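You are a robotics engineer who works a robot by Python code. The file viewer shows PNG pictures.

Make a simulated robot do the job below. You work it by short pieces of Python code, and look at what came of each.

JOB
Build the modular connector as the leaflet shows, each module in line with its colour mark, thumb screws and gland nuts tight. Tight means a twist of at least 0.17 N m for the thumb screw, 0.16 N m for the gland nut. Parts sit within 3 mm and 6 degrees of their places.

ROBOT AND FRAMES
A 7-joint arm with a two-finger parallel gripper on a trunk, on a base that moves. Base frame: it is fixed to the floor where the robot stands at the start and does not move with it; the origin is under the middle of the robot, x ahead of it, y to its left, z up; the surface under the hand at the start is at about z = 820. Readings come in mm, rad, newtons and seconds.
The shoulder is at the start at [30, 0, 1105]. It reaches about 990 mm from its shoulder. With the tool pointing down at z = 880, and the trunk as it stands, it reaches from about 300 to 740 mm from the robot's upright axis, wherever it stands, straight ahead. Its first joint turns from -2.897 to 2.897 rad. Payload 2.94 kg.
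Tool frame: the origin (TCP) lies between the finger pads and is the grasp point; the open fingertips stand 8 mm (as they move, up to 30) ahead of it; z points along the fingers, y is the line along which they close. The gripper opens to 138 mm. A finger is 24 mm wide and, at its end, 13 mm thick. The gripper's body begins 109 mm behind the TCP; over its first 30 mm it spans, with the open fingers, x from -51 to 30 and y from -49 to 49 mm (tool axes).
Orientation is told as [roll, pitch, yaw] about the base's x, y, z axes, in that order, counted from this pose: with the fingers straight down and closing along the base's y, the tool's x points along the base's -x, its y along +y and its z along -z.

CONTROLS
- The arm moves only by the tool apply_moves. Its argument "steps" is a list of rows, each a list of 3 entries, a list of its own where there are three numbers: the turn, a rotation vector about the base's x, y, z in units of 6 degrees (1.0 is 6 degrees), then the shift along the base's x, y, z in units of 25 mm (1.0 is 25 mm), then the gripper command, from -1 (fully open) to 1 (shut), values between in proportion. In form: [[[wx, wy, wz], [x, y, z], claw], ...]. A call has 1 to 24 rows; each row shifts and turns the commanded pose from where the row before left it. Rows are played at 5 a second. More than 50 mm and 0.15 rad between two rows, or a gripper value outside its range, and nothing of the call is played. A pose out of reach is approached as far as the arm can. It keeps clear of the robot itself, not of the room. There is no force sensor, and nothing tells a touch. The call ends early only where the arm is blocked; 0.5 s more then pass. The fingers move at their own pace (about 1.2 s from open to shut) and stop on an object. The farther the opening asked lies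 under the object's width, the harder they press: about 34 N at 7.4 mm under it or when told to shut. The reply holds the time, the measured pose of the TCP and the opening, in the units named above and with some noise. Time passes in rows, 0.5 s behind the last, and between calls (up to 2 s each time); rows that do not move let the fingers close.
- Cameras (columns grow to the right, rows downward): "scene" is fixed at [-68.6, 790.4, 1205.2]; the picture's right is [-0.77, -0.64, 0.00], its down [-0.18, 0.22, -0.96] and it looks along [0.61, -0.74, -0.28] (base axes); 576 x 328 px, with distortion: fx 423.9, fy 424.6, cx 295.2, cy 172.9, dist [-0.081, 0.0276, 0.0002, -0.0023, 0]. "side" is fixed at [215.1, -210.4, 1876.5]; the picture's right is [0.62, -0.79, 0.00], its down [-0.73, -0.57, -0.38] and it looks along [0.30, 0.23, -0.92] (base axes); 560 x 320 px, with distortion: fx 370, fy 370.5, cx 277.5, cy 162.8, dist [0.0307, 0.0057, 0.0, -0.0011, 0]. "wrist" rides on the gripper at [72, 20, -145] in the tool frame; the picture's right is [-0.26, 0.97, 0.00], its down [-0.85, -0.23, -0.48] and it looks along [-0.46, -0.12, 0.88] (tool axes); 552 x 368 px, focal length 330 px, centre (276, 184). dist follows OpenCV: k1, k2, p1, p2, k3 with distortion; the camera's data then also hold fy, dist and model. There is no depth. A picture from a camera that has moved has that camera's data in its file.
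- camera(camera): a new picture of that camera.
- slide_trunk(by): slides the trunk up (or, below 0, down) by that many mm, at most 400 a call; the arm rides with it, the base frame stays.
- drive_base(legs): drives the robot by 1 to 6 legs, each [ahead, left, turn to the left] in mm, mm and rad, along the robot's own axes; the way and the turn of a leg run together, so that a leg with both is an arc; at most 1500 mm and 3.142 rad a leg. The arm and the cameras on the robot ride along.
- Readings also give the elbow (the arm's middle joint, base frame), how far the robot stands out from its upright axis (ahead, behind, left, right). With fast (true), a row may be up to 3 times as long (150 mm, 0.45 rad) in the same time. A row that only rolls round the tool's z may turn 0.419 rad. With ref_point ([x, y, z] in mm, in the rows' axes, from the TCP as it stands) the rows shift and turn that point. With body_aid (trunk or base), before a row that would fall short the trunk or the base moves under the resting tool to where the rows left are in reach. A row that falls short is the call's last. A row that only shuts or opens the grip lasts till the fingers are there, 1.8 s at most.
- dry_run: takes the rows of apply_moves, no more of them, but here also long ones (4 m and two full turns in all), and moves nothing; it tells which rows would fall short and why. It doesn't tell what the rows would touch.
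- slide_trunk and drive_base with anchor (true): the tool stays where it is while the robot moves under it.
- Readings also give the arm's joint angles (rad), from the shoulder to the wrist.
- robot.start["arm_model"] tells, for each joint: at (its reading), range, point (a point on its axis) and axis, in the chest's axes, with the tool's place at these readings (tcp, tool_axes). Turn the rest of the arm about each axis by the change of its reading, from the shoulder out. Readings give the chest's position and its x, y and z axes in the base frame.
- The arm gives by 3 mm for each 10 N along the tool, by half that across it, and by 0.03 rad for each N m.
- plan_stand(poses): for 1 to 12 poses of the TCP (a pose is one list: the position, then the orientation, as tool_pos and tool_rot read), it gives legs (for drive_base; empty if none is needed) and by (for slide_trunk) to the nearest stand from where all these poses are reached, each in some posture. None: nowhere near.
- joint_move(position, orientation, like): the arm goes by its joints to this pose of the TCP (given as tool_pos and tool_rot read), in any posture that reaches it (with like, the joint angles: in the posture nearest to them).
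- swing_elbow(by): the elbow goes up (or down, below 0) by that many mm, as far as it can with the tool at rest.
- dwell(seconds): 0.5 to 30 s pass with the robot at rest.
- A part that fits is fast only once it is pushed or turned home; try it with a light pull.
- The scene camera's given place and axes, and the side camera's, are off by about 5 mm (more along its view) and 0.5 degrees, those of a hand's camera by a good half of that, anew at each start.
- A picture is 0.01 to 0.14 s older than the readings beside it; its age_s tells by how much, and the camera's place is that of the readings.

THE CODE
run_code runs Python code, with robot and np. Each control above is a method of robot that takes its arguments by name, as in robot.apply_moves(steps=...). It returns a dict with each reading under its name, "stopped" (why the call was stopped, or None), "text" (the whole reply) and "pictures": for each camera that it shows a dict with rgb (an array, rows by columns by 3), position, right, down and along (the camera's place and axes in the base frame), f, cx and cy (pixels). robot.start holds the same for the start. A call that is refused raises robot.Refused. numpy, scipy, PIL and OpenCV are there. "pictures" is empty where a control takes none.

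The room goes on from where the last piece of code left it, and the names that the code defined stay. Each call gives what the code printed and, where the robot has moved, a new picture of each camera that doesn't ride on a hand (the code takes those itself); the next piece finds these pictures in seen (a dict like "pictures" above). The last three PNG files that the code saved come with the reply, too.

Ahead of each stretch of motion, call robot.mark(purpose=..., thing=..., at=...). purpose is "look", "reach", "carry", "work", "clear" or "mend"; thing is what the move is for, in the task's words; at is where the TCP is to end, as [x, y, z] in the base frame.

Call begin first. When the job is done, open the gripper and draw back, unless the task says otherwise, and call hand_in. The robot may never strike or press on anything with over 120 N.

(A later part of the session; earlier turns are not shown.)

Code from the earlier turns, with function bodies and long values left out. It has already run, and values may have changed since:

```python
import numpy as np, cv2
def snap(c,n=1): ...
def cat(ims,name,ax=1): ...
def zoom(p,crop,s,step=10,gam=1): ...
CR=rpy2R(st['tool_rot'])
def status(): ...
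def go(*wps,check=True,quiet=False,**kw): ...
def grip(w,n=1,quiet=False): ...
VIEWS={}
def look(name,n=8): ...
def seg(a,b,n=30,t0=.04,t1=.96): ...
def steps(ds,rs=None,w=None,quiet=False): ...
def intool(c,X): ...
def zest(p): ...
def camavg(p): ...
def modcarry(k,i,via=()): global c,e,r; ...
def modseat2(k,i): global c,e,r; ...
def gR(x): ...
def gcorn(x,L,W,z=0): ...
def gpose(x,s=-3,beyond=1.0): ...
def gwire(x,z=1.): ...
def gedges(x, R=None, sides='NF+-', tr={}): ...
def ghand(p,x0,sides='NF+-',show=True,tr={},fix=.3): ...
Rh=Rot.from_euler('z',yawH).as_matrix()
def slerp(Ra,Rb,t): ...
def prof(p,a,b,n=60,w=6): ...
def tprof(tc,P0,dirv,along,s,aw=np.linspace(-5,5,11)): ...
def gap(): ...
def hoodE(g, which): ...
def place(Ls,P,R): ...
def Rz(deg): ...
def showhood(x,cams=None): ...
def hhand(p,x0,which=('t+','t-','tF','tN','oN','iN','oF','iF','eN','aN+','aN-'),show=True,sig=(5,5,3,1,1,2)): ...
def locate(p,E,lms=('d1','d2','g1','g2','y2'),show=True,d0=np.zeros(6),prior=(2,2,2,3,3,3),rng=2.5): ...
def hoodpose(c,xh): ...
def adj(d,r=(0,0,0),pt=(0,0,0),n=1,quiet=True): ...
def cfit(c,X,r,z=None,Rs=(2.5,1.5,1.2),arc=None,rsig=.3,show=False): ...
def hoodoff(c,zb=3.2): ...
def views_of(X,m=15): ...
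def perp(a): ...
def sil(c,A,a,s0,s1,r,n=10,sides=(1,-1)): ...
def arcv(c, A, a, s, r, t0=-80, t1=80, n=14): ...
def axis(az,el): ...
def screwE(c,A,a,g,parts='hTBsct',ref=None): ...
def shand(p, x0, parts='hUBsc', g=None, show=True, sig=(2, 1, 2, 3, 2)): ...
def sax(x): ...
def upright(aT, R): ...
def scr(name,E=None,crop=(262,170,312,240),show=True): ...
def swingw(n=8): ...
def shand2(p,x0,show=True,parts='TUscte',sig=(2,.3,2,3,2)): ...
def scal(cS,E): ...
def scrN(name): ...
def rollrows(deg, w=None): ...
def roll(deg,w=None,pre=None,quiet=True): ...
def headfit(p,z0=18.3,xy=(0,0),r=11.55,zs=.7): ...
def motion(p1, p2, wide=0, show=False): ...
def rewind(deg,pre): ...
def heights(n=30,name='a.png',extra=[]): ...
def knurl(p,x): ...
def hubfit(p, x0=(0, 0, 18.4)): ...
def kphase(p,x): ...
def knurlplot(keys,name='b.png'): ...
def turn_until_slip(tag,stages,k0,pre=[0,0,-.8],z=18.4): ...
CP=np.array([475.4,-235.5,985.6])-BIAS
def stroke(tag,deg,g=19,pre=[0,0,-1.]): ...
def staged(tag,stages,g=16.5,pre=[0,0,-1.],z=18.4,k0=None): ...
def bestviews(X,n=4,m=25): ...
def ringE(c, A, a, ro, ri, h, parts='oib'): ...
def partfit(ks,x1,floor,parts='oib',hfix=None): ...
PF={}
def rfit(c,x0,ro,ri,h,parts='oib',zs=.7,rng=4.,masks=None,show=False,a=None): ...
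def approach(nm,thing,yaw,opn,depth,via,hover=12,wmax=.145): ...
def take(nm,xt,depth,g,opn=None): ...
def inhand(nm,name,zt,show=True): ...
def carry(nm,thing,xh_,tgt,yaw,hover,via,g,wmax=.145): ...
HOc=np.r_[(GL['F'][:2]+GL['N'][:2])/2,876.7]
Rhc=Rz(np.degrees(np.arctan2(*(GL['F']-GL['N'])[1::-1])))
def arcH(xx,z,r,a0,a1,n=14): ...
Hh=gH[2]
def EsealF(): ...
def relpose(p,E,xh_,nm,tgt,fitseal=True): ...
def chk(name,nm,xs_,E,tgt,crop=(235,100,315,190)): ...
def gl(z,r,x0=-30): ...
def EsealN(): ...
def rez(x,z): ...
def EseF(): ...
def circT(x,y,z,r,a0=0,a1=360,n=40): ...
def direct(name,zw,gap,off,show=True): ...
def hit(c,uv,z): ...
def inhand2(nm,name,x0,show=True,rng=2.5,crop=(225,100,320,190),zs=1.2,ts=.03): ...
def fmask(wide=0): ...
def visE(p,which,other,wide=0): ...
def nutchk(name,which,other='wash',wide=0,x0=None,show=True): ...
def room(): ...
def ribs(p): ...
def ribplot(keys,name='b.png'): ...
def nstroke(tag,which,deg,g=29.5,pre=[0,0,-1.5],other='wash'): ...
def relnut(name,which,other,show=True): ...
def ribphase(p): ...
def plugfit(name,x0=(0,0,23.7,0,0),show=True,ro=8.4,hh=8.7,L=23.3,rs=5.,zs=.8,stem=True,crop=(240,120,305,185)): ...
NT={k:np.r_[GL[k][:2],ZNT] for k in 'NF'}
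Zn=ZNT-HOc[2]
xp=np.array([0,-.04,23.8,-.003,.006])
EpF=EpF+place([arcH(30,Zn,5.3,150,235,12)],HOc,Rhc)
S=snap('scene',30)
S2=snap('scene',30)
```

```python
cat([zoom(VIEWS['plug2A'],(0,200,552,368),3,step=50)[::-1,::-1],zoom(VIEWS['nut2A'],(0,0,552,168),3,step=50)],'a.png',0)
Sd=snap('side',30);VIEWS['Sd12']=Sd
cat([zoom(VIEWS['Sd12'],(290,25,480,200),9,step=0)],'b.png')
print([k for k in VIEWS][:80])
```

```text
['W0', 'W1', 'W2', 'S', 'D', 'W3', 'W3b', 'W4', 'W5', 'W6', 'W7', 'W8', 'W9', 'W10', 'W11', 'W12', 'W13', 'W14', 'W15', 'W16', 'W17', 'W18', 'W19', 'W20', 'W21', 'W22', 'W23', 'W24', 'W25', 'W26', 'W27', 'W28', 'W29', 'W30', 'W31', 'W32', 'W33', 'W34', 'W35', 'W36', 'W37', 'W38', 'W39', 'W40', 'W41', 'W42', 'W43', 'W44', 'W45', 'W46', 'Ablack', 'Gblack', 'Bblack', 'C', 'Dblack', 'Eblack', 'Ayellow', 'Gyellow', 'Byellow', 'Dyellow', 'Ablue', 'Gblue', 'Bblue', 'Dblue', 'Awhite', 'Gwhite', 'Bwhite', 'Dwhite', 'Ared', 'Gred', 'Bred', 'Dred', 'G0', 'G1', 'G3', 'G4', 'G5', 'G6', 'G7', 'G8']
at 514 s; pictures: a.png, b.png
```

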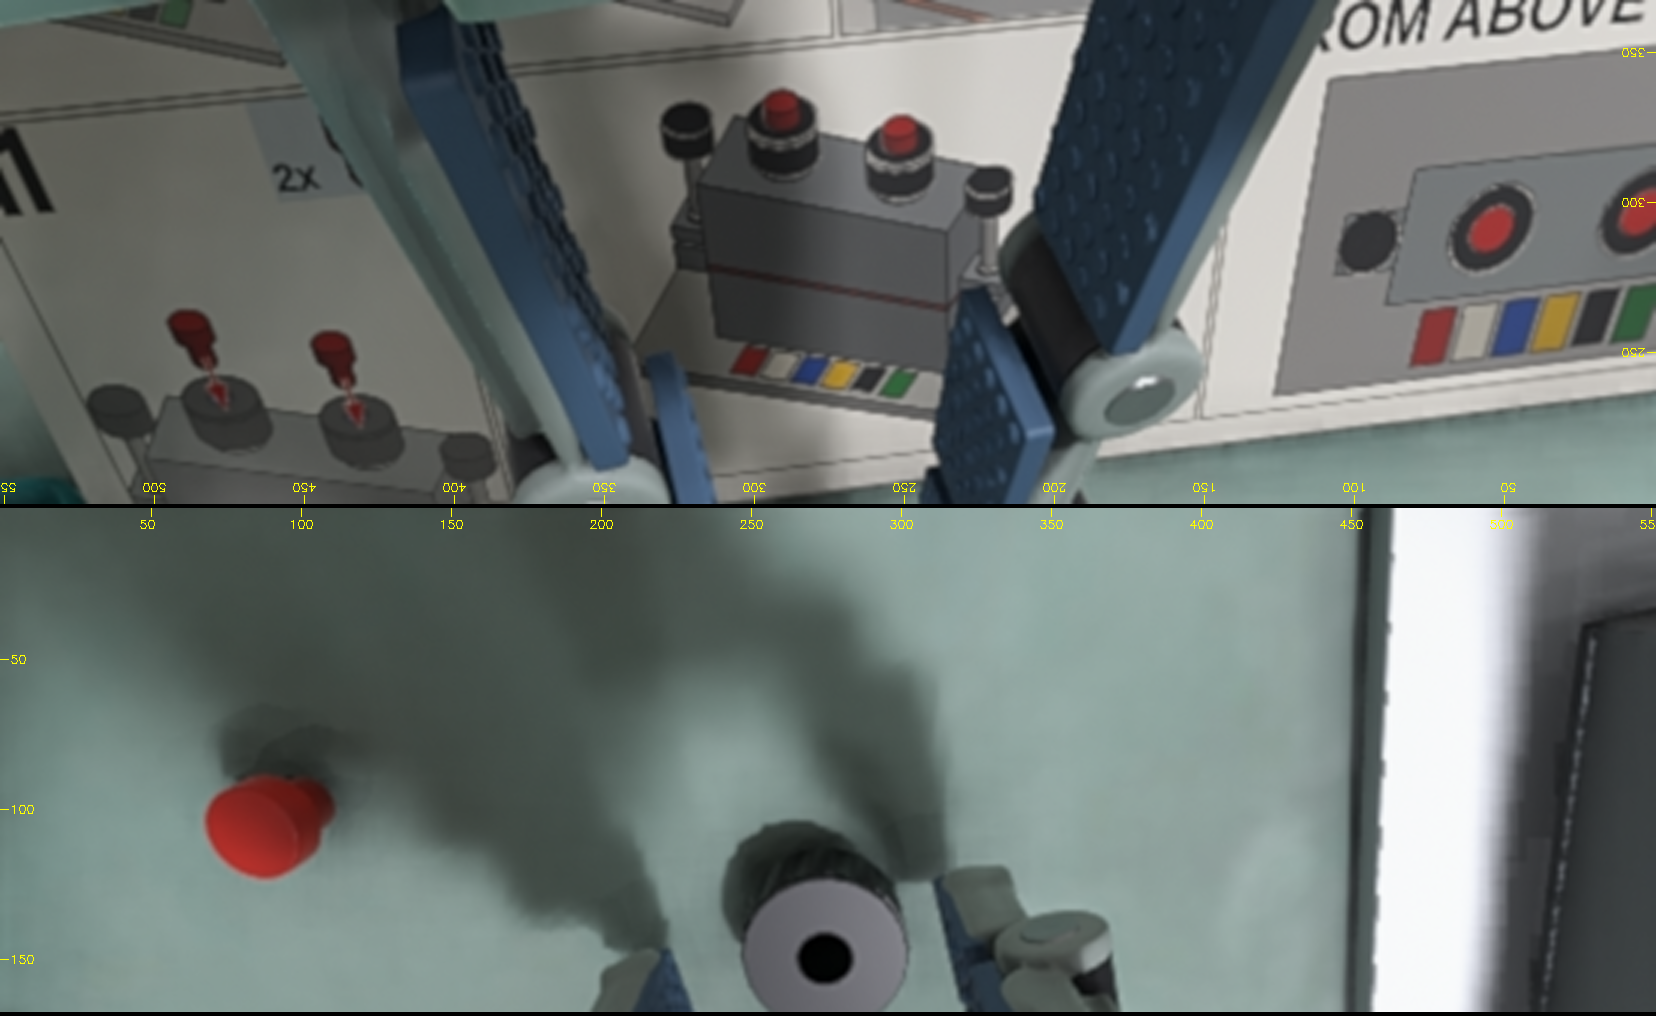

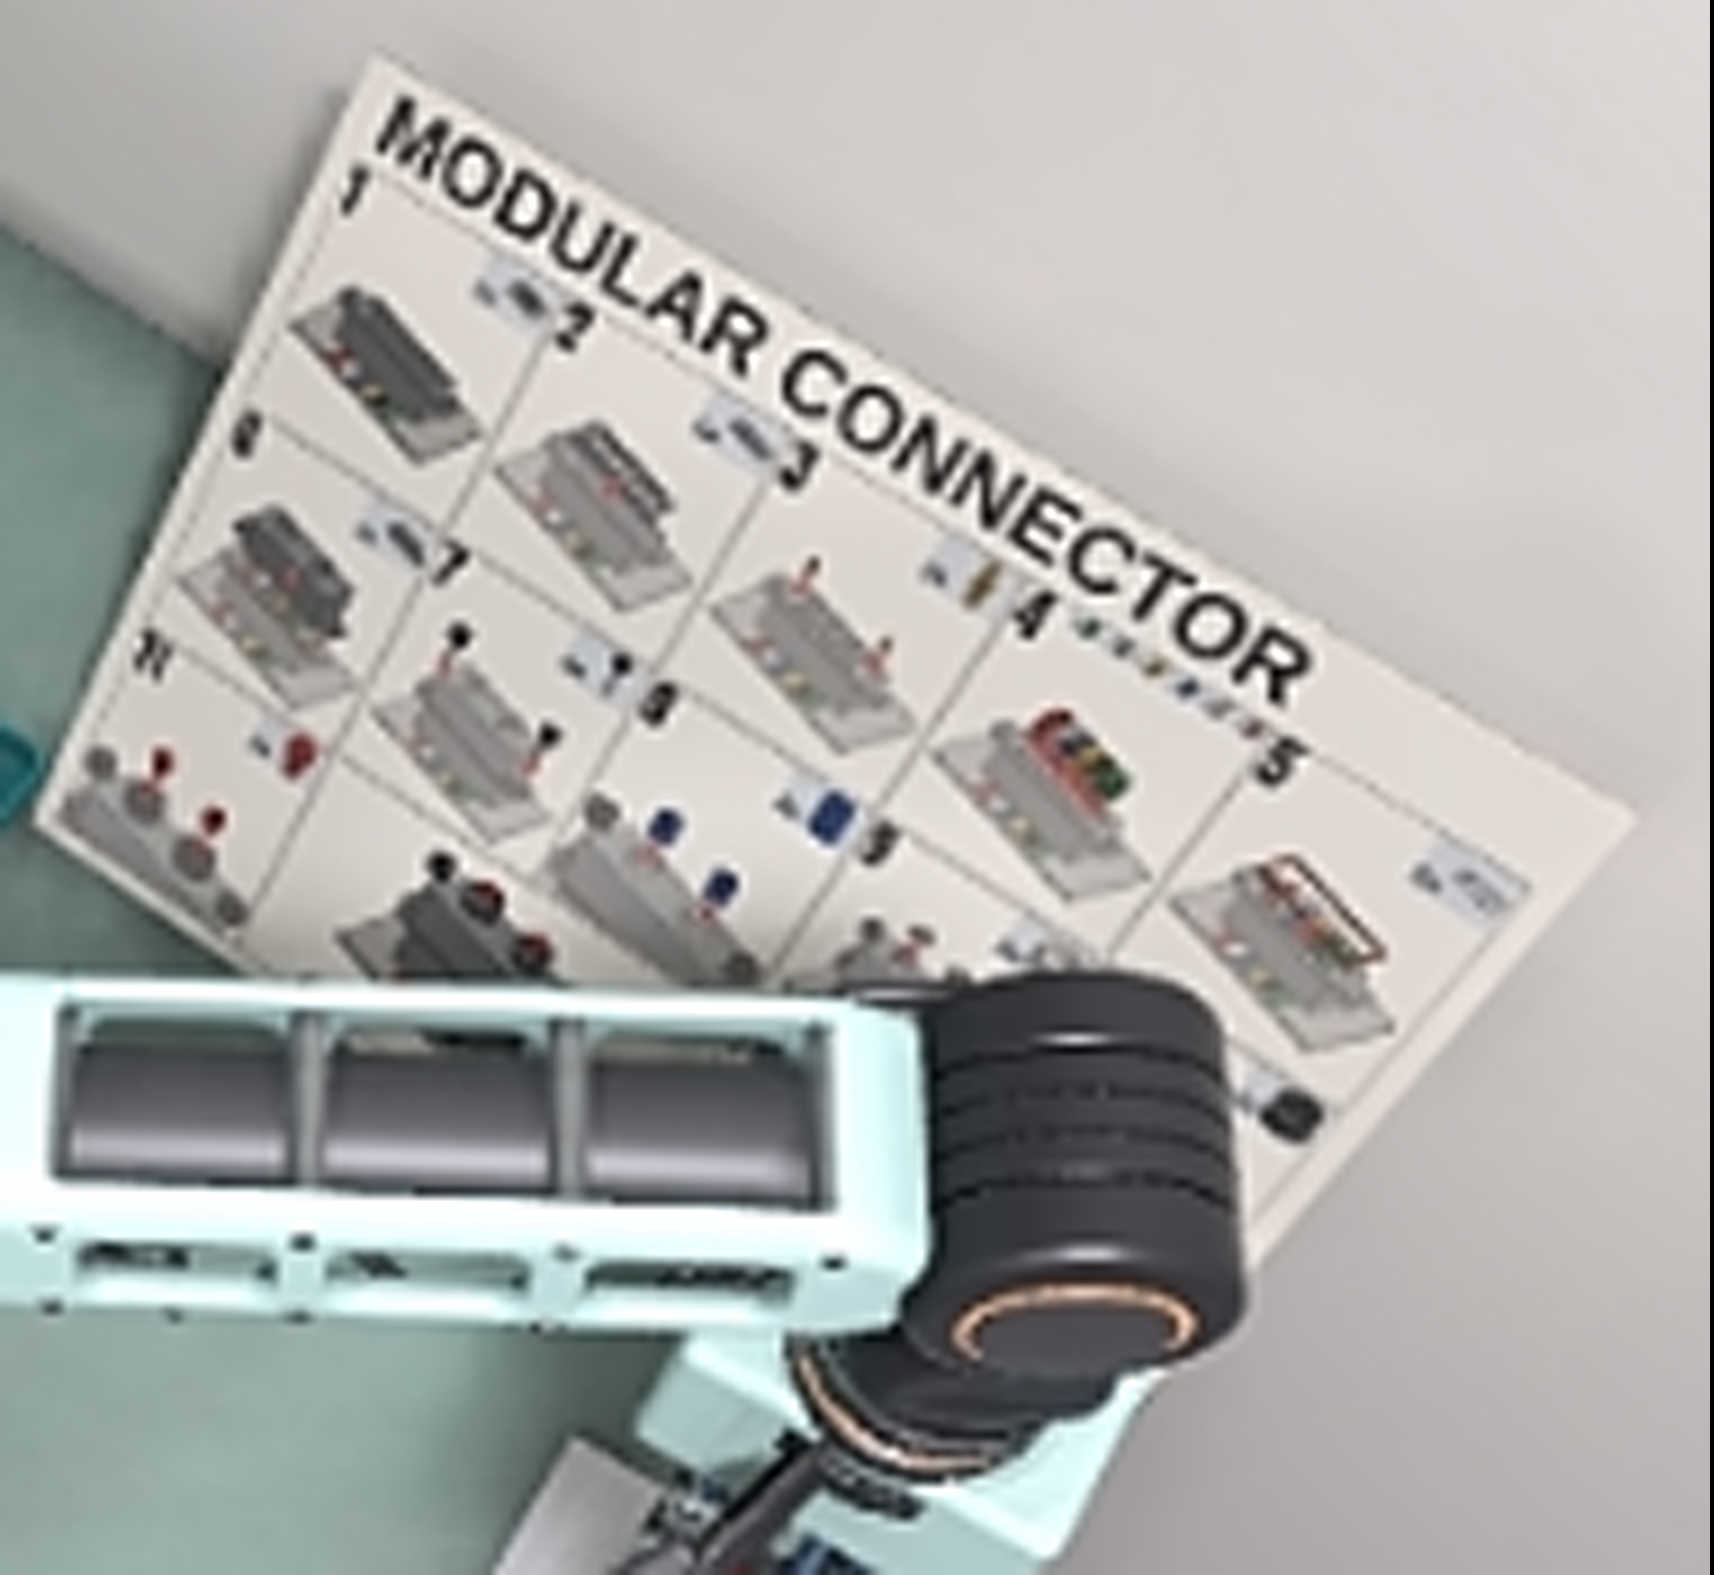

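```python
steps([[0,0,4],[0,0,4.5],[0,0,3.5]],quiet=True)
c,off=chk('P8','plug2',xp,EpF,NT['F'],crop=(240,100,305,180));status()
x_=plugfit('P8',xp,show=False)
```

```text
bottom - target (housing axes) [0.86 0.84 3.29] tilt [0.007 0.007] true-cmd [1.95 0.07 2.03] rms 0.42
t 514.6 cmd [ 572.3 -230.2  999.5] read [577.0, -230.6, 999.4] cam-cmd [ 2.42 -0.63 -0.27] rot err mrad [ 1.8 -1.9  7.3] w 16.6 q [-0.279, 1.225, -1.564, 1.246, -1.901, -1.672, 2.058]
plug in hand [-0.029 -0.044 23.769 -0.003 -0.017] rms 0.33 [-0.03, -0.04, 0.18, -0.65, -0.01]
at 515 s; pictures: scene, side, a.png
```

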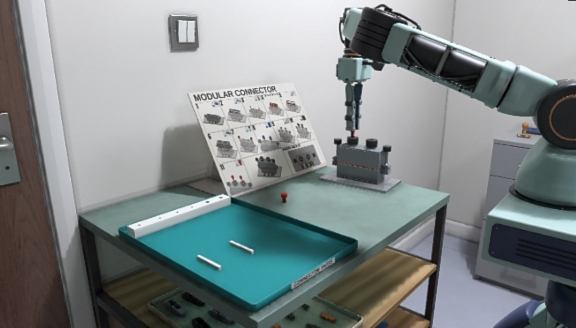

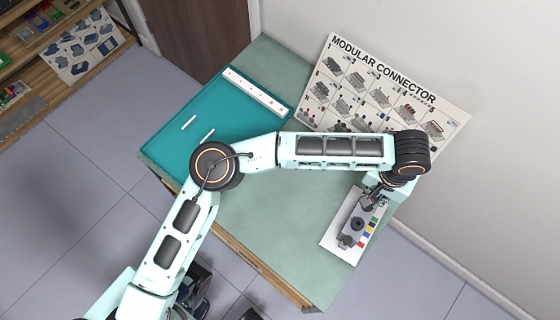

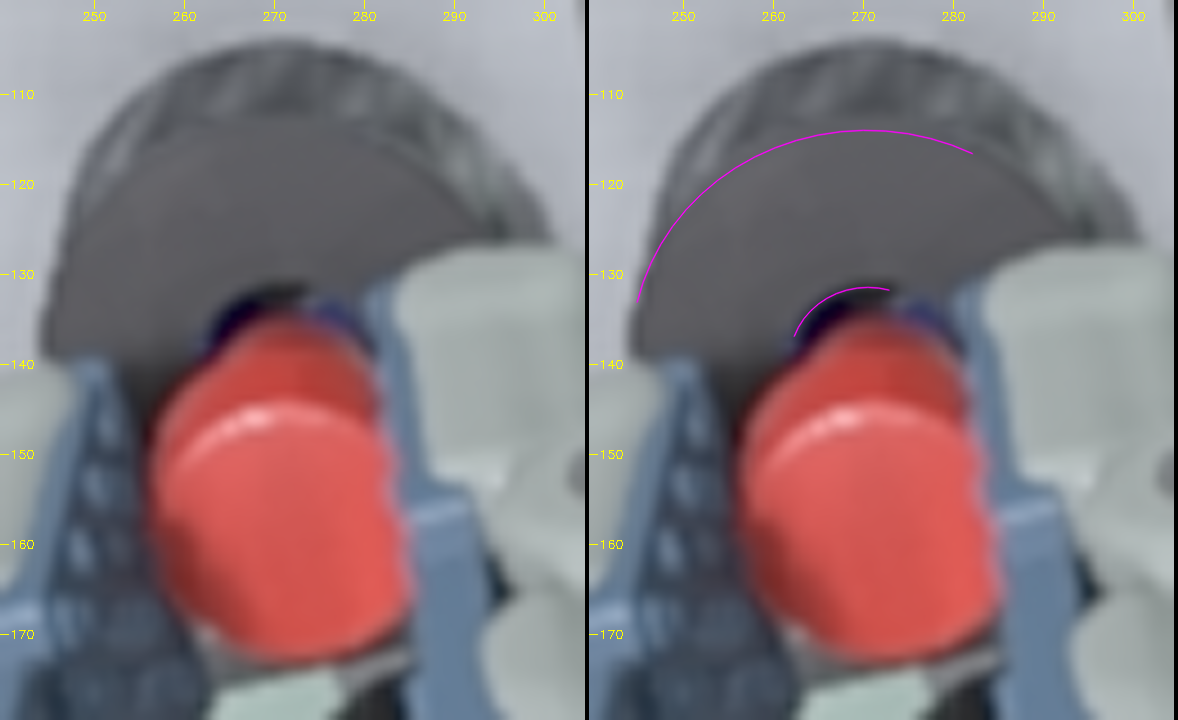

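```python
steps([Rh@np.array([-.5,-.55,-1.5]),[0,0,-2],[0,0,-2.7]],quiet=True)
c,off=chk('P9','plug2',xp,EpF[:-1],NT['F'],crop=(240,100,305,180))
if off[2]<-1.8:
    steps([[0,.1,-4],[0,.1,-4],[0,0,-3.5],[0,0,-3]],quiet=True)
    c,off=chk('P10','plug2',xp,EpF[:-1],NT['F'],crop=(240,100,305,180))
    if off[2]<-13:
        steps([[0,0,-3.5],[0,0,-3.5],[0,0,-3]],quiet=True)
        c,off=chk('P11','plug2',xp,EpF[:-1],NT['F'],crop=(240,100,305,180))
        x_=plugfit('P11',xp,stem=False,show=False);m=motion(VIEWS['P10'],VIEWS['P11'])
status()
```

```text
bottom - target (housing axes) [ 0.01 -0.04 -2.55] tilt [0.004 0.004] true-cmd [ 1.77 -0.1   2.39] rms 0.45
bottom - target (housing axes) [  0.39   0.35 -14.24] tilt [0.006 0.003] true-cmd [2.01 0.17 5.2 ] rms 0.43
bottom - target (housing axes) [  0.44   0.33 -14.04] tilt [0.014 0.001] true-cmd [ 1.68  0.21 15.4 ] rms 0.43
plug in hand [ 0.093  0.    23.405 -0.013 -0.011] rms 0.32 [0.06, -0.0, 0.1, -0.48]
moved [-0.21  0.1  -0.13] mm, turned [-2.17 -5.28  1.07] mrad (base axes); n 6000 rms 1.05  twist ~ -0.036 Nm
t 517.2 cmd [ 571.9 -230.6  968.8] read [575.6, -231.3, 981.7] cam-cmd [ 3.6  -1.27 13.6 ] rot err mrad [-4.3 -9.8  6.6] w 16.6 q [-0.286, 1.248, -1.546, 1.276, -1.883, -1.635, 2.044]
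at 517 s; pictures: scene, side, a.png
```

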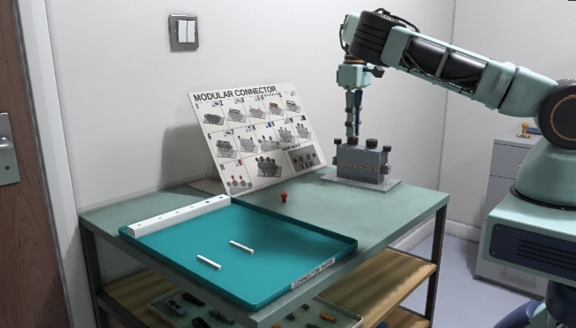

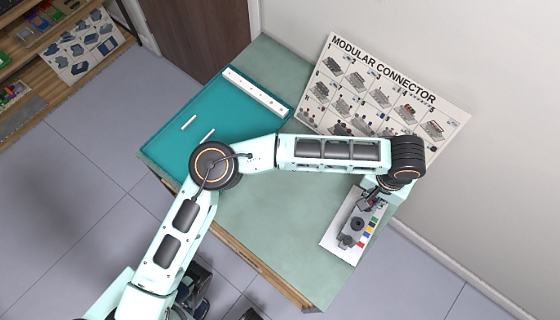

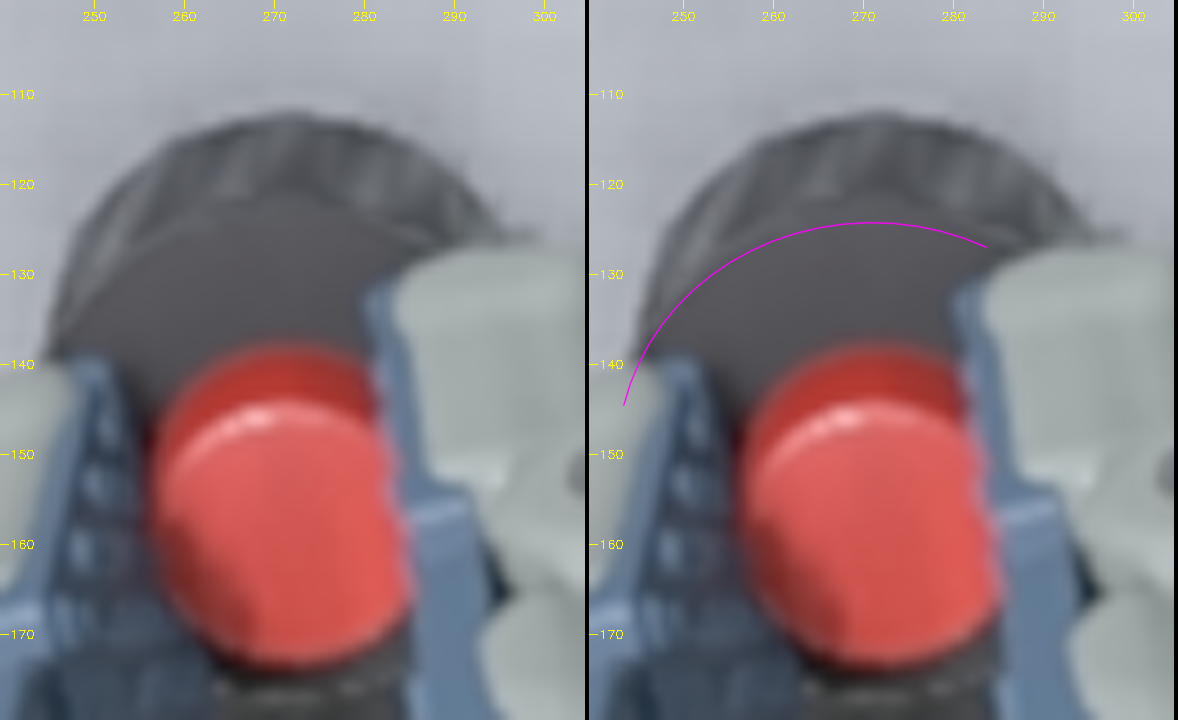

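```python
robot.mark(purpose='clear',thing='plug',at=[float(v) for v in CP+[0,0,38]])
steps([[0,0,6],[0,0,5.7],[0,0,0]],w=[9,9,30],quiet=True)
go((CP+[0,0,26],CR,32),quiet=True)
p=look('P12')
PF['plug1'][5]=8.7;PF['plug1'][2]=843.8
xt=approach('plug1','plug',6,32,7,[((582,-150,1004),.5)],hover=10)
S=snap('scene',30);VIEWS['S19']=S
cat([zoom(p,(225,90,320,185),8,gam=.7),zoom(S,(338,122,384,156),22,gam=.8)],'b.png')
```

```text
t 521.2 cmd [600.7  37.7 885.7] read [602.6, 35.9, 886.5] cam-cmd [ 3.09 -2.87 -0.47] rot err mrad [-1.5 -2.1  8.8] w 31.8 q [-0.782, 1.389, -1.503, 1.389, -1.761, -1.536, 2.436]
x [602.85  35.57 844.98] n 55 rms 0.32 bad edges []
in tool [ 0.42  0.08 40.53]
at 521 s; pictures: scene, side, a.png, b.png
```

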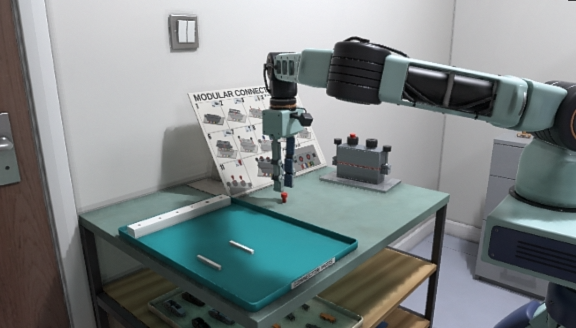

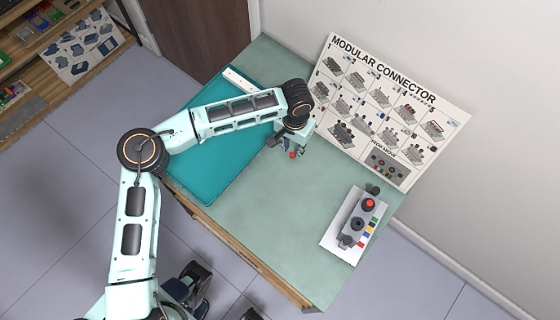

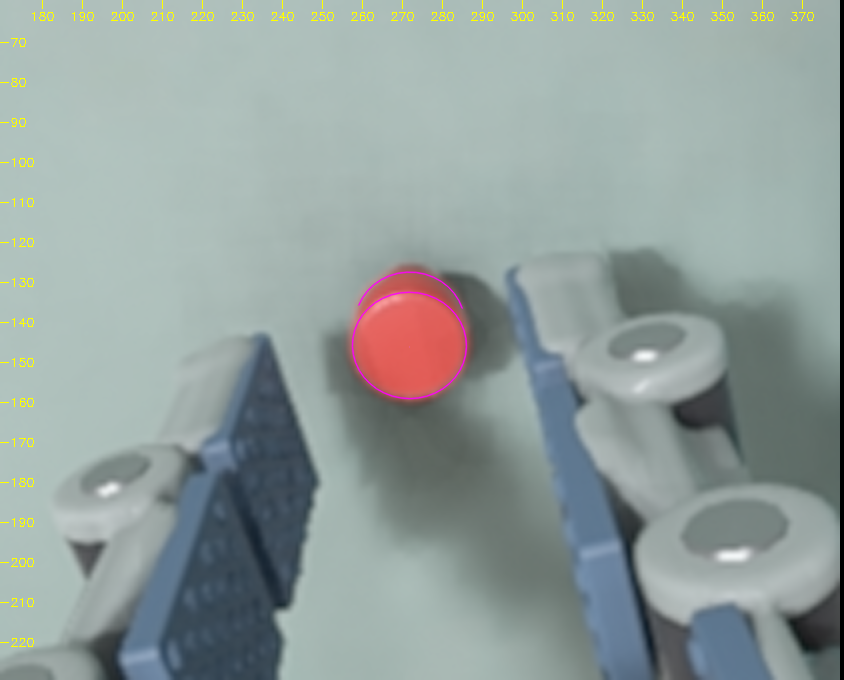

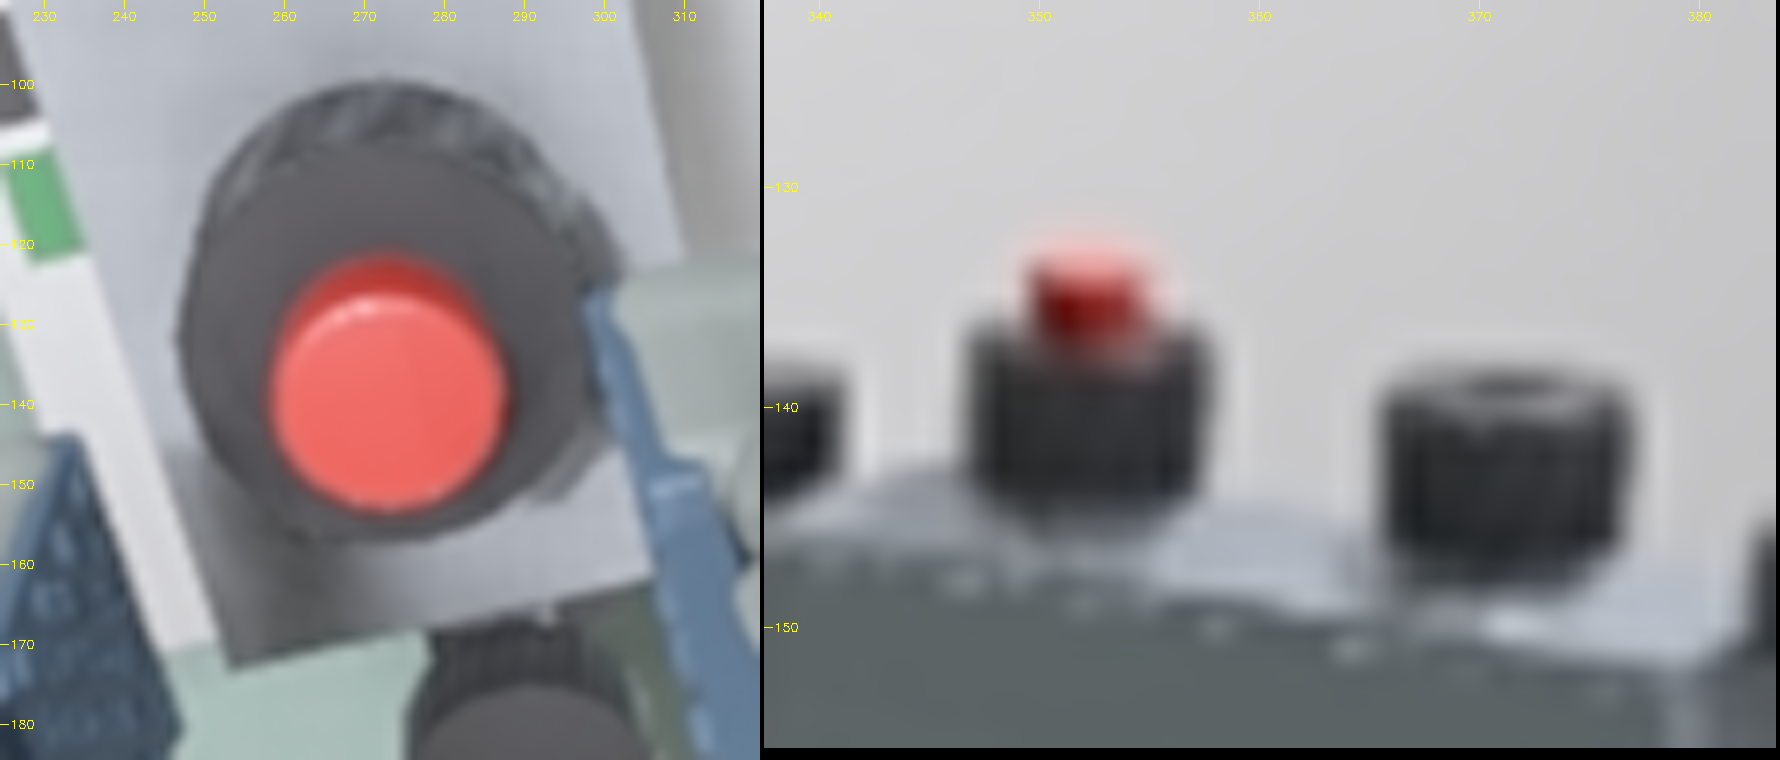

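```python
xt2=rez(np.r_[xt,0,0],41.3)[:3];zt=24.2
d=CR@np.array([xt2[0],xt2[1],xt2[2]-zt])
go((CP+d*[1,1,.5],CR,None),(CP+d,CR,25),vmax=12)
p=look('plug1B');c=camavg(p);f=PF['plug1'];x=rfit(c,np.r_[602.9,35.6,843.8],f[3],f[4],f[5],'ob',show=True,rng=3)
xi=intool(c,x);print('in tool',xi.round(2))
if abs(xi[1])>1.2: steps([CR@np.array([0,xi[1]*.8,0])],quiet=True)
grip(9)
xp=plugfit('plug1G')
```

```text
t 522.1 cmd [600.6  37.7 868.6] read [602.8, 36.3, 868.9] cam-cmd [ 2.97 -2.67  2.34] rot err mrad [ 0.2 -1.2  7.8] w 25.0 q [-0.782, 1.408, -1.482, 1.396, -1.745, -1.511, 2.431]
x [602.78  35.32 845.37] n 55 rms 0.36 bad edges [(1, 0.42)]
in tool [ 0.43 -0.42 23.8 ]
t 522.9 cmd [600.6  37.7 868.6] read [602.8, 36.3, 868.9] cam-cmd [ 2.99 -2.65  2.35] rot err mrad [ 0.3 -1.3  8. ] w 16.7 q [-0.782, 1.408, -1.48, 1.396, -1.745, -1.511, 2.431]
plug in hand [ 0.178  0.05  24.472 -0.021 -0.016] rms 0.39 [-0.19, -0.09, 0.33, -0.65, -0.06]
at 523 s; pictures: scene, side, b.png
```

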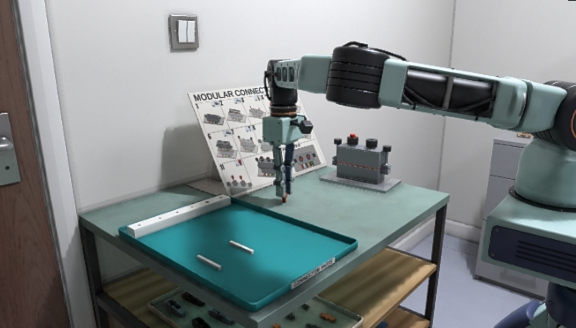

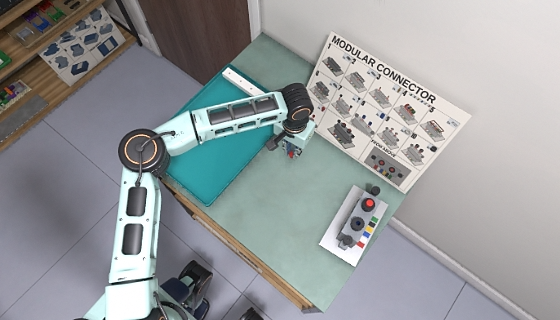

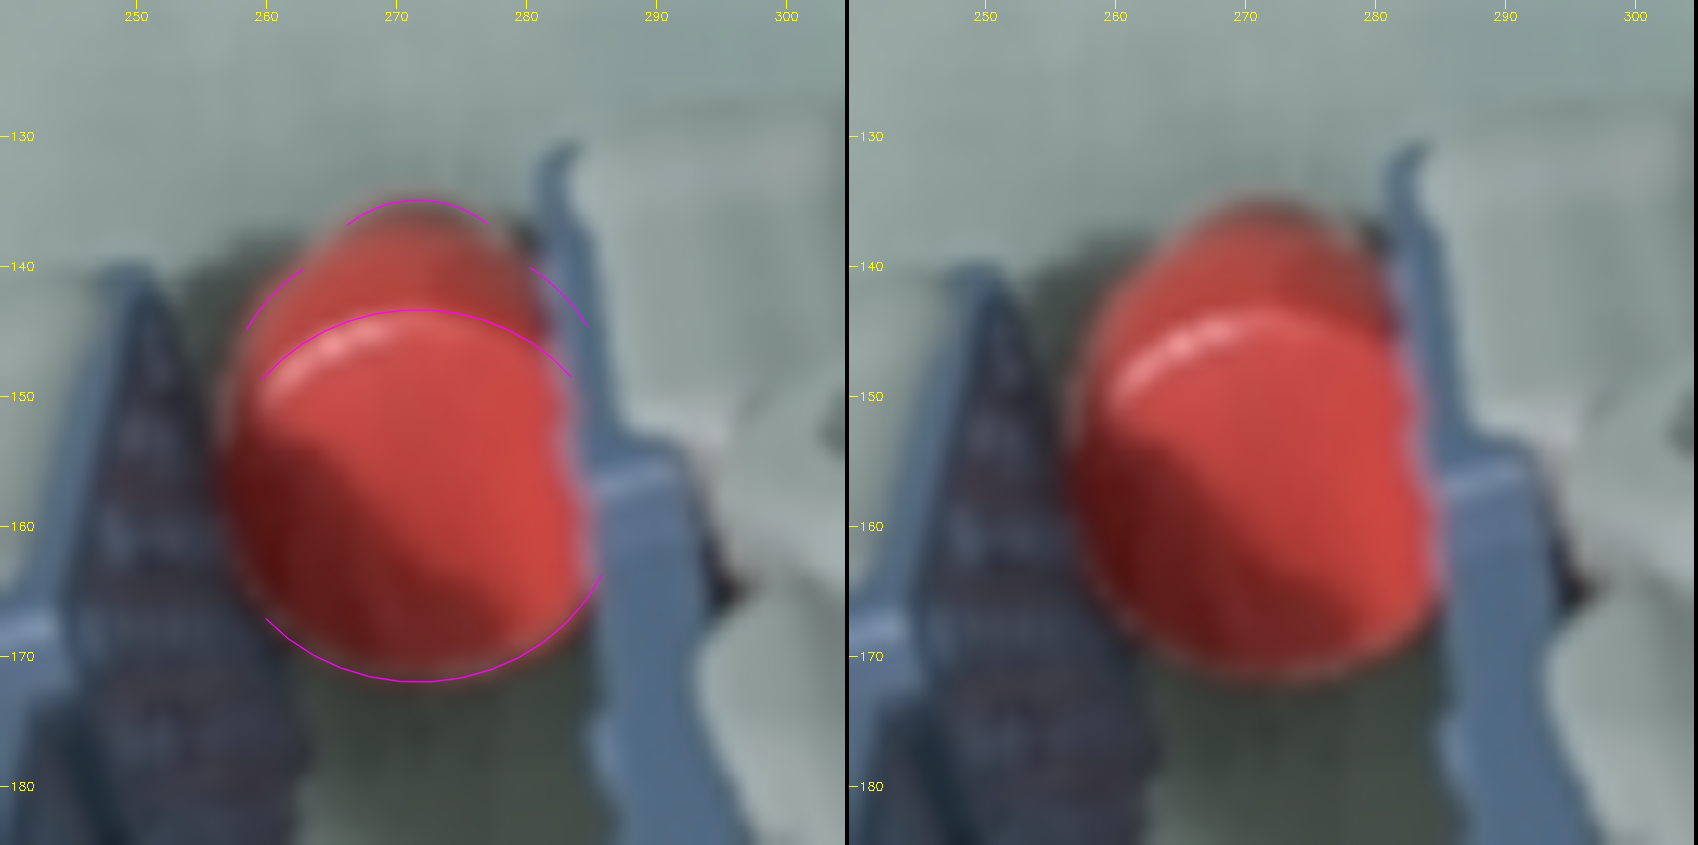

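```python
PF['plug1'][5]=23.3
xp=np.array([.2,.03,24.4,-.011,-.01])
bT=carry('plug1','plug',xp,NT['N'],5.7,5,[((598,28,925),0),((530,-160,1016),1)],9)
EpN=place([seg([-66,25.15,Hh],[-45,25.15,Hh],12),seg([-66,-25.15,Hh],[-38,-25.15,Hh],14),seg([-66.1,-25,Hh],[-66.1,-13,Hh],8),seg([-66.1,13,Hh],[-66.1,25,Hh],8),seg([40,-25.15,Hh],[66,-25.15,Hh],10),arcH(-30,Zn,15.95,140,240,20),arcH(-30,Zn,5.3,150,235,12)],HOc,Rhc)
c,off=chk('Y0','plug1',xp,EpN,NT['N'],crop=(215,60,320,180))
x_=plugfit('Y0',xp)
```

```text
t 525.5 cmd [ 511.5 -234.7 1004.8] read [515.4, -235.0, 1005.0] cam-cmd [4.89 0.28 0.5 ] rot err mrad [ 1.1 -0.7 13.4] w 16.7 q [-0.374, 1.183, -1.616, 1.494, -1.953, -1.641, 1.888]
bottom - target (housing axes) [1.22 2.39 8.34] tilt [ 0.011 -0.011] true-cmd [3.35 0.97 2.33] rms 0.33
plug in hand [ 0.21   0.089 24.436 -0.007 -0.035] rms 0.37 [-0.1, -0.05, 0.27, -0.83, -0.01]
at 526 s; pictures: scene, side, a.png, b.png
```

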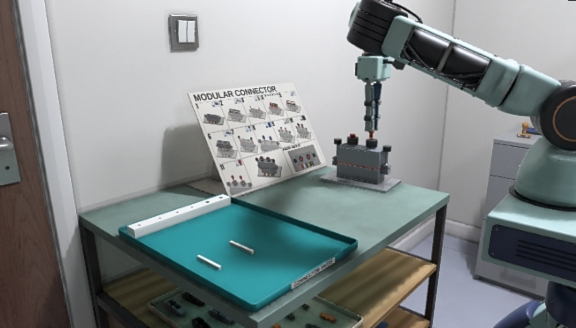

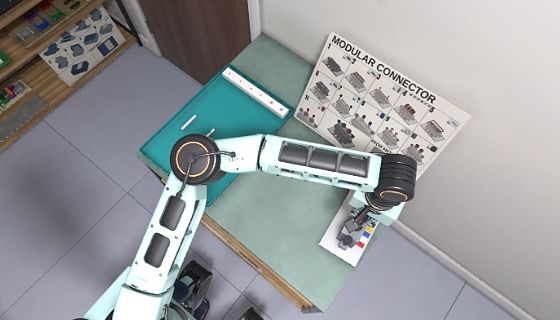

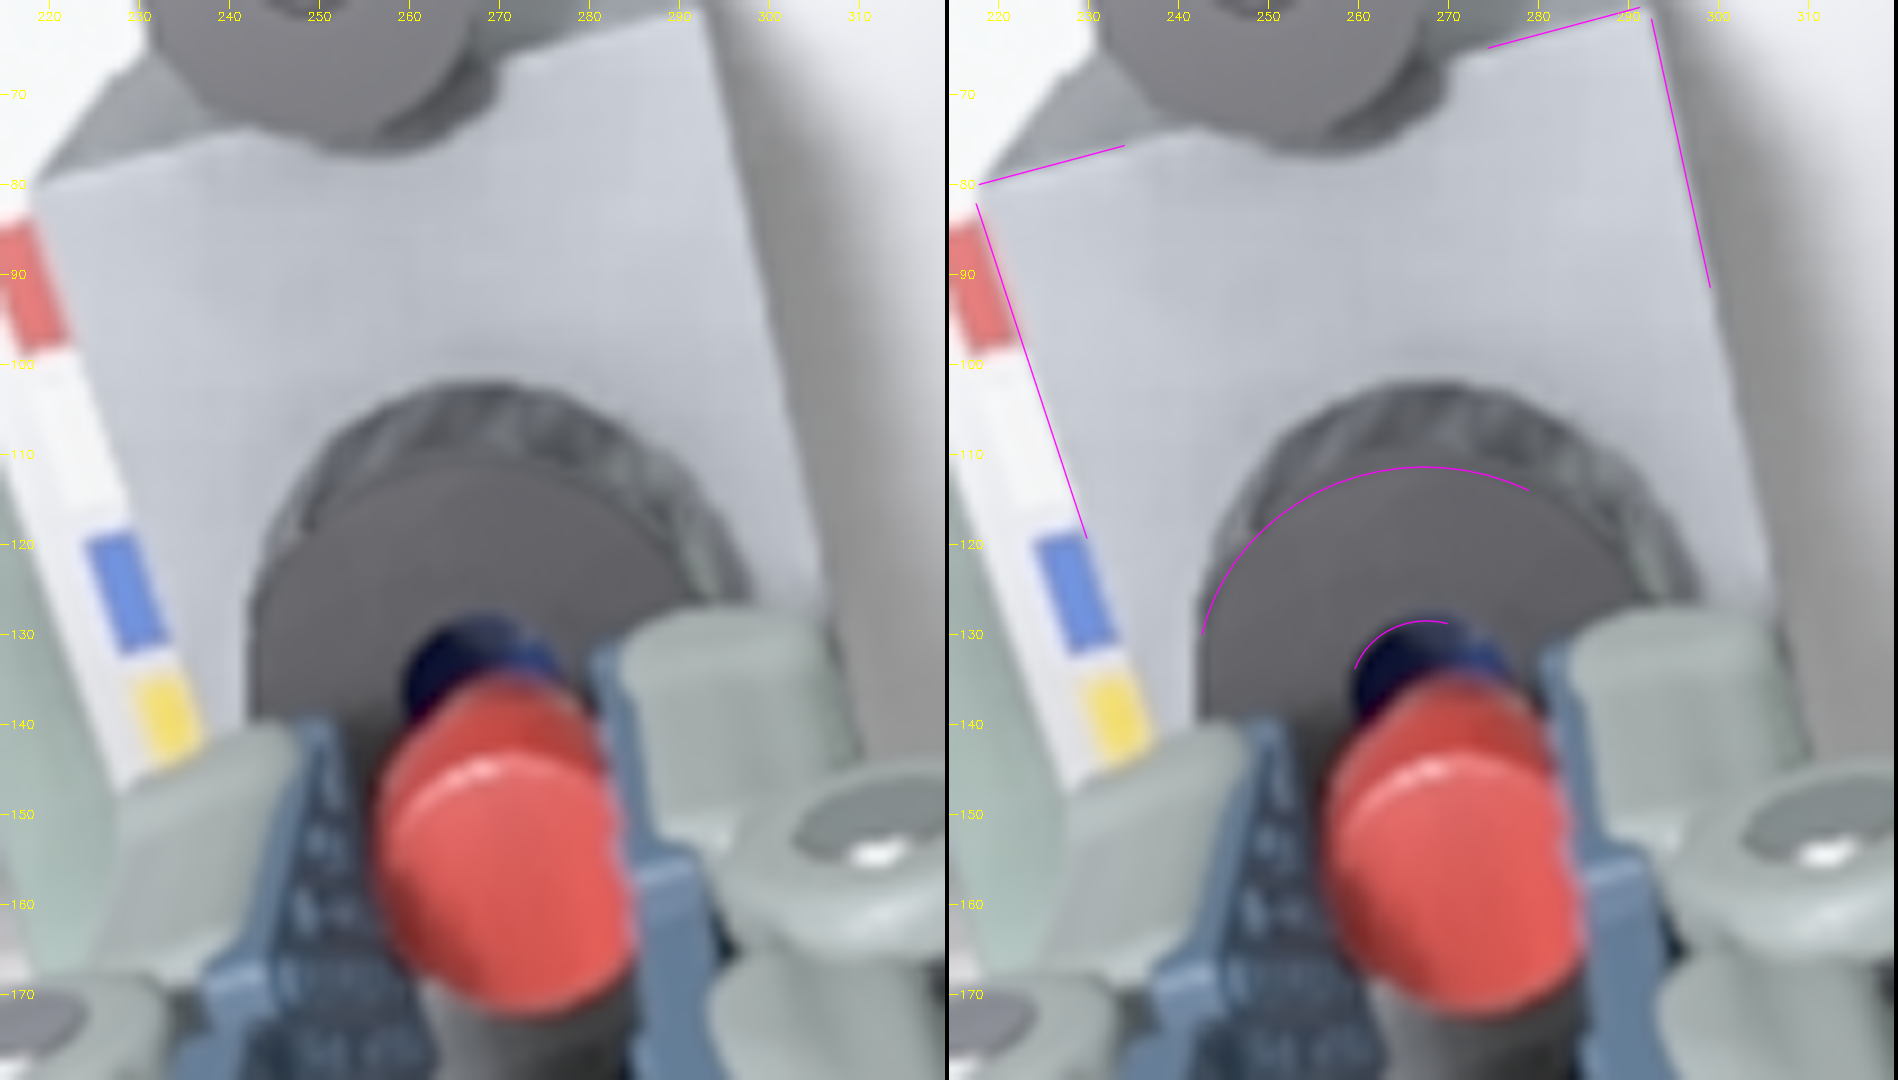

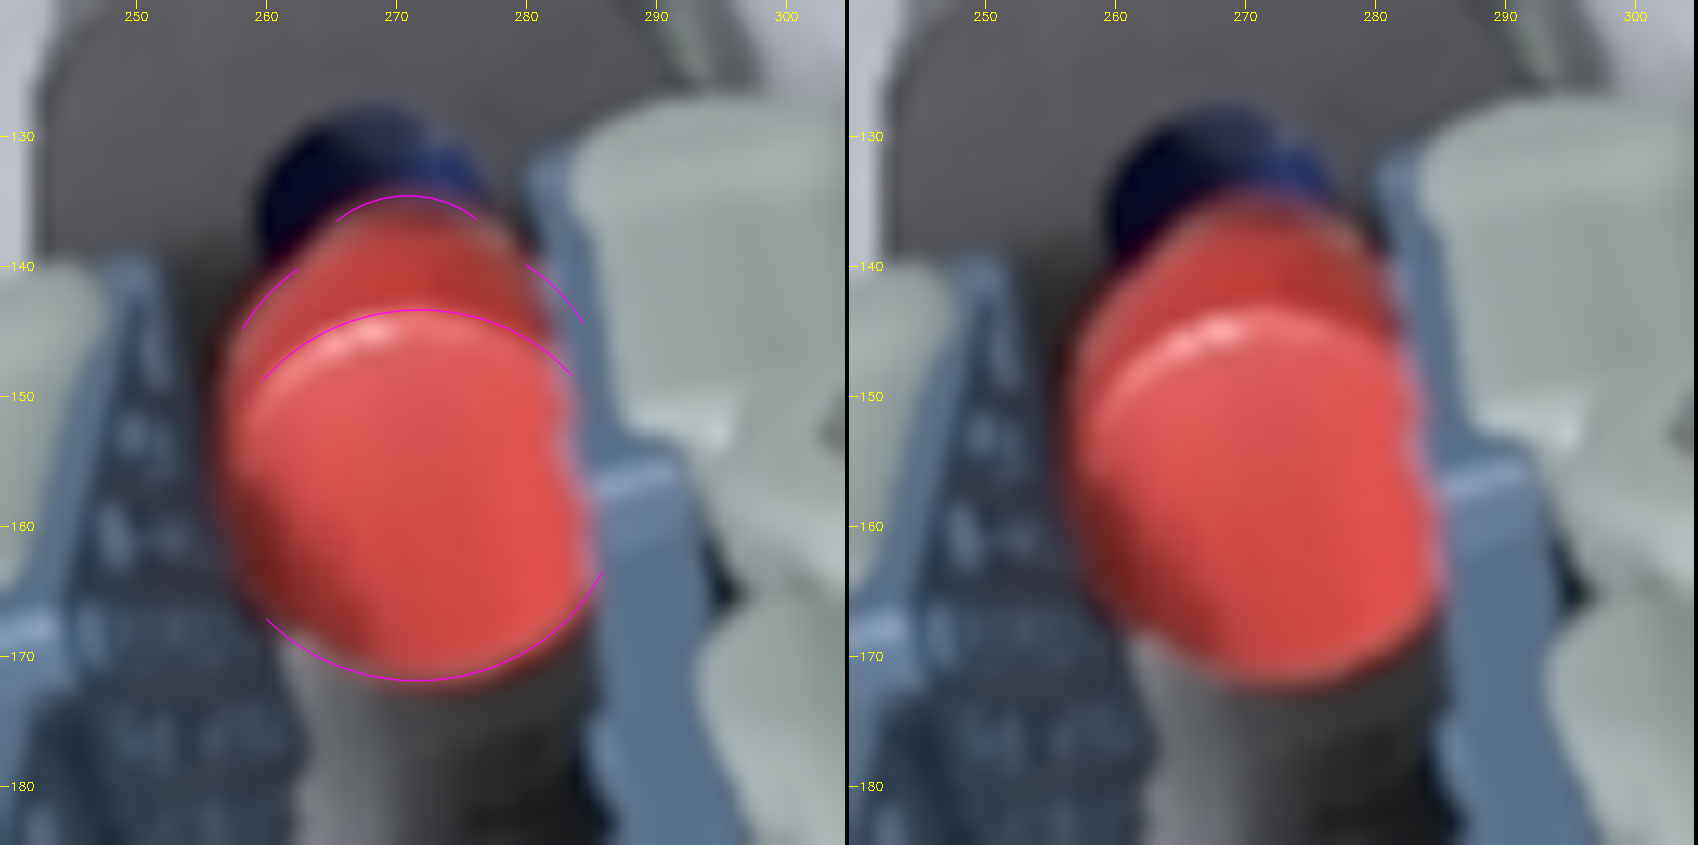

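```python
xp=np.array([.2,.06,24.4,-.009,-.02])
adj(Rh@np.array([-.8,-1.5,-6.]),n=2)
c,off=chk('Y1','plug1',xp,EpN,NT['N'],crop=(240,100,305,180));status()
```

```text
bottom - target (housing axes) [-0.25  0.6   3.2 ] tilt [ 0.007 -0.022] true-cmd [2.85 0.85 3.2 ] rms 0.39
t 526.3 cmd [ 510.9 -236.3  998.8] read [514.1, -237.2, 999.0] cam-cmd [ 3.52 -0.35  1.65] rot err mrad [ 1.2 -1.2 13.1] w 16.7 q [-0.372, 1.189, -1.609, 1.504, -1.95, -1.632, 1.88]
at 526 s; pictures: scene, side, a.png
```

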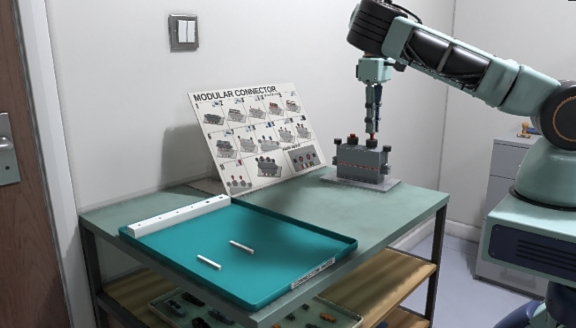

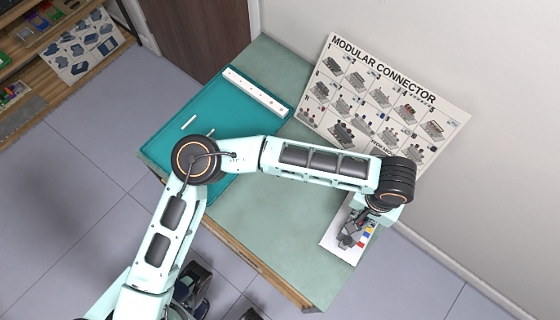

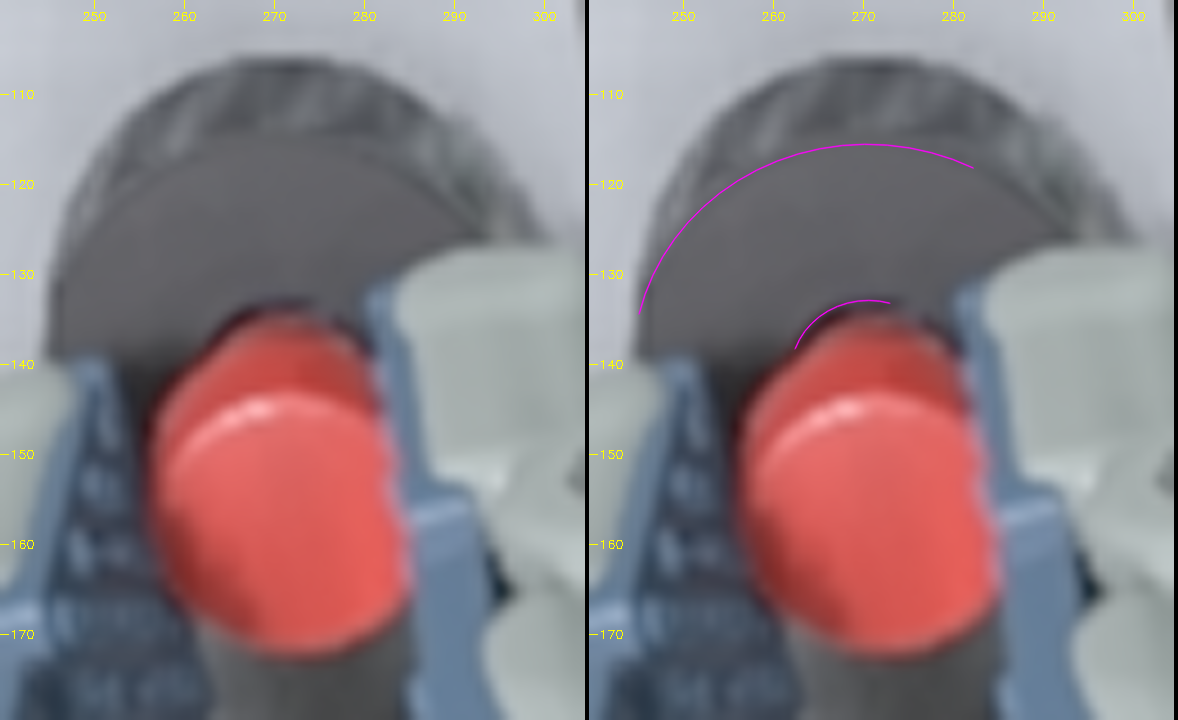

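```python
steps([Rh@np.array([.5,-.2,-1.6]),[0,0,-2],[0,0,-2.6]],quiet=True)
c,off=chk('Y2','plug1',xp,EpN[:-1],NT['N'],crop=(240,100,305,180))
if off[2]<-1.8:
    robot.mark(purpose='work',thing='plug',at=[float(v) for v in CP+[0,0,-14.5]])
    steps([[0,0,-4],[0,0,-4],[0,0,-3.5],[0,0,-3]],quiet=True)
    c,off=chk('Y3','plug1',xp,EpN[:-1],NT['N'],crop=(240,100,305,180))
    if off[2]<-12.5:
        steps([[0,0,-3.5],[0,0,-3.5],[0,0,-3]],quiet=True)
        c,off=chk('Y4','plug1',xp,EpN[:-1],NT['N'],crop=(240,100,305,180))
        x_=plugfit('Y4',xp,stem=False,show=False);m=motion(VIEWS['Y3'],VIEWS['Y4'])
status()
```

```text
bottom - target (housing axes) [-0.34 -0.51 -3.64] tilt [ 0.008 -0.02 ] true-cmd [ 2.33 -0.2   2.56] rms 0.4
bottom - target (housing axes) [  0.04  -0.53 -12.97] tilt [ 0.007 -0.018] true-cmd [ 2.76 -0.3   7.73] rms 0.38
bottom - target (housing axes) [  0.3   -0.85 -14.89] tilt [ 0.016 -0.022] true-cmd [ 2.59 -0.44 15.81] rms 0.36
plug in hand [-0.133  0.031 23.808 -0.014 -0.026] rms 0.22 [0.07, 0.01, 0.1, -0.4]
moved [-0.01 -0.07 -1.8 ] mm, turned [-3.85 -7.68 -0.83] mrad (base axes); n 6000 rms 1.42  twist ~ 0.028 Nm
t 529.3 cmd [ 511.4 -236.5  968.1] read [515.4, -238.0, 982.8] cam-cmd [ 2.79 -2.48 13.26] rot err mrad [ 0.7 -9.4 14.1] w 16.7 q [-0.37, 1.208, -1.583, 1.525, -1.925, -1.597, 1.871]
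at 529 s; pictures: scene, side, a.png
```

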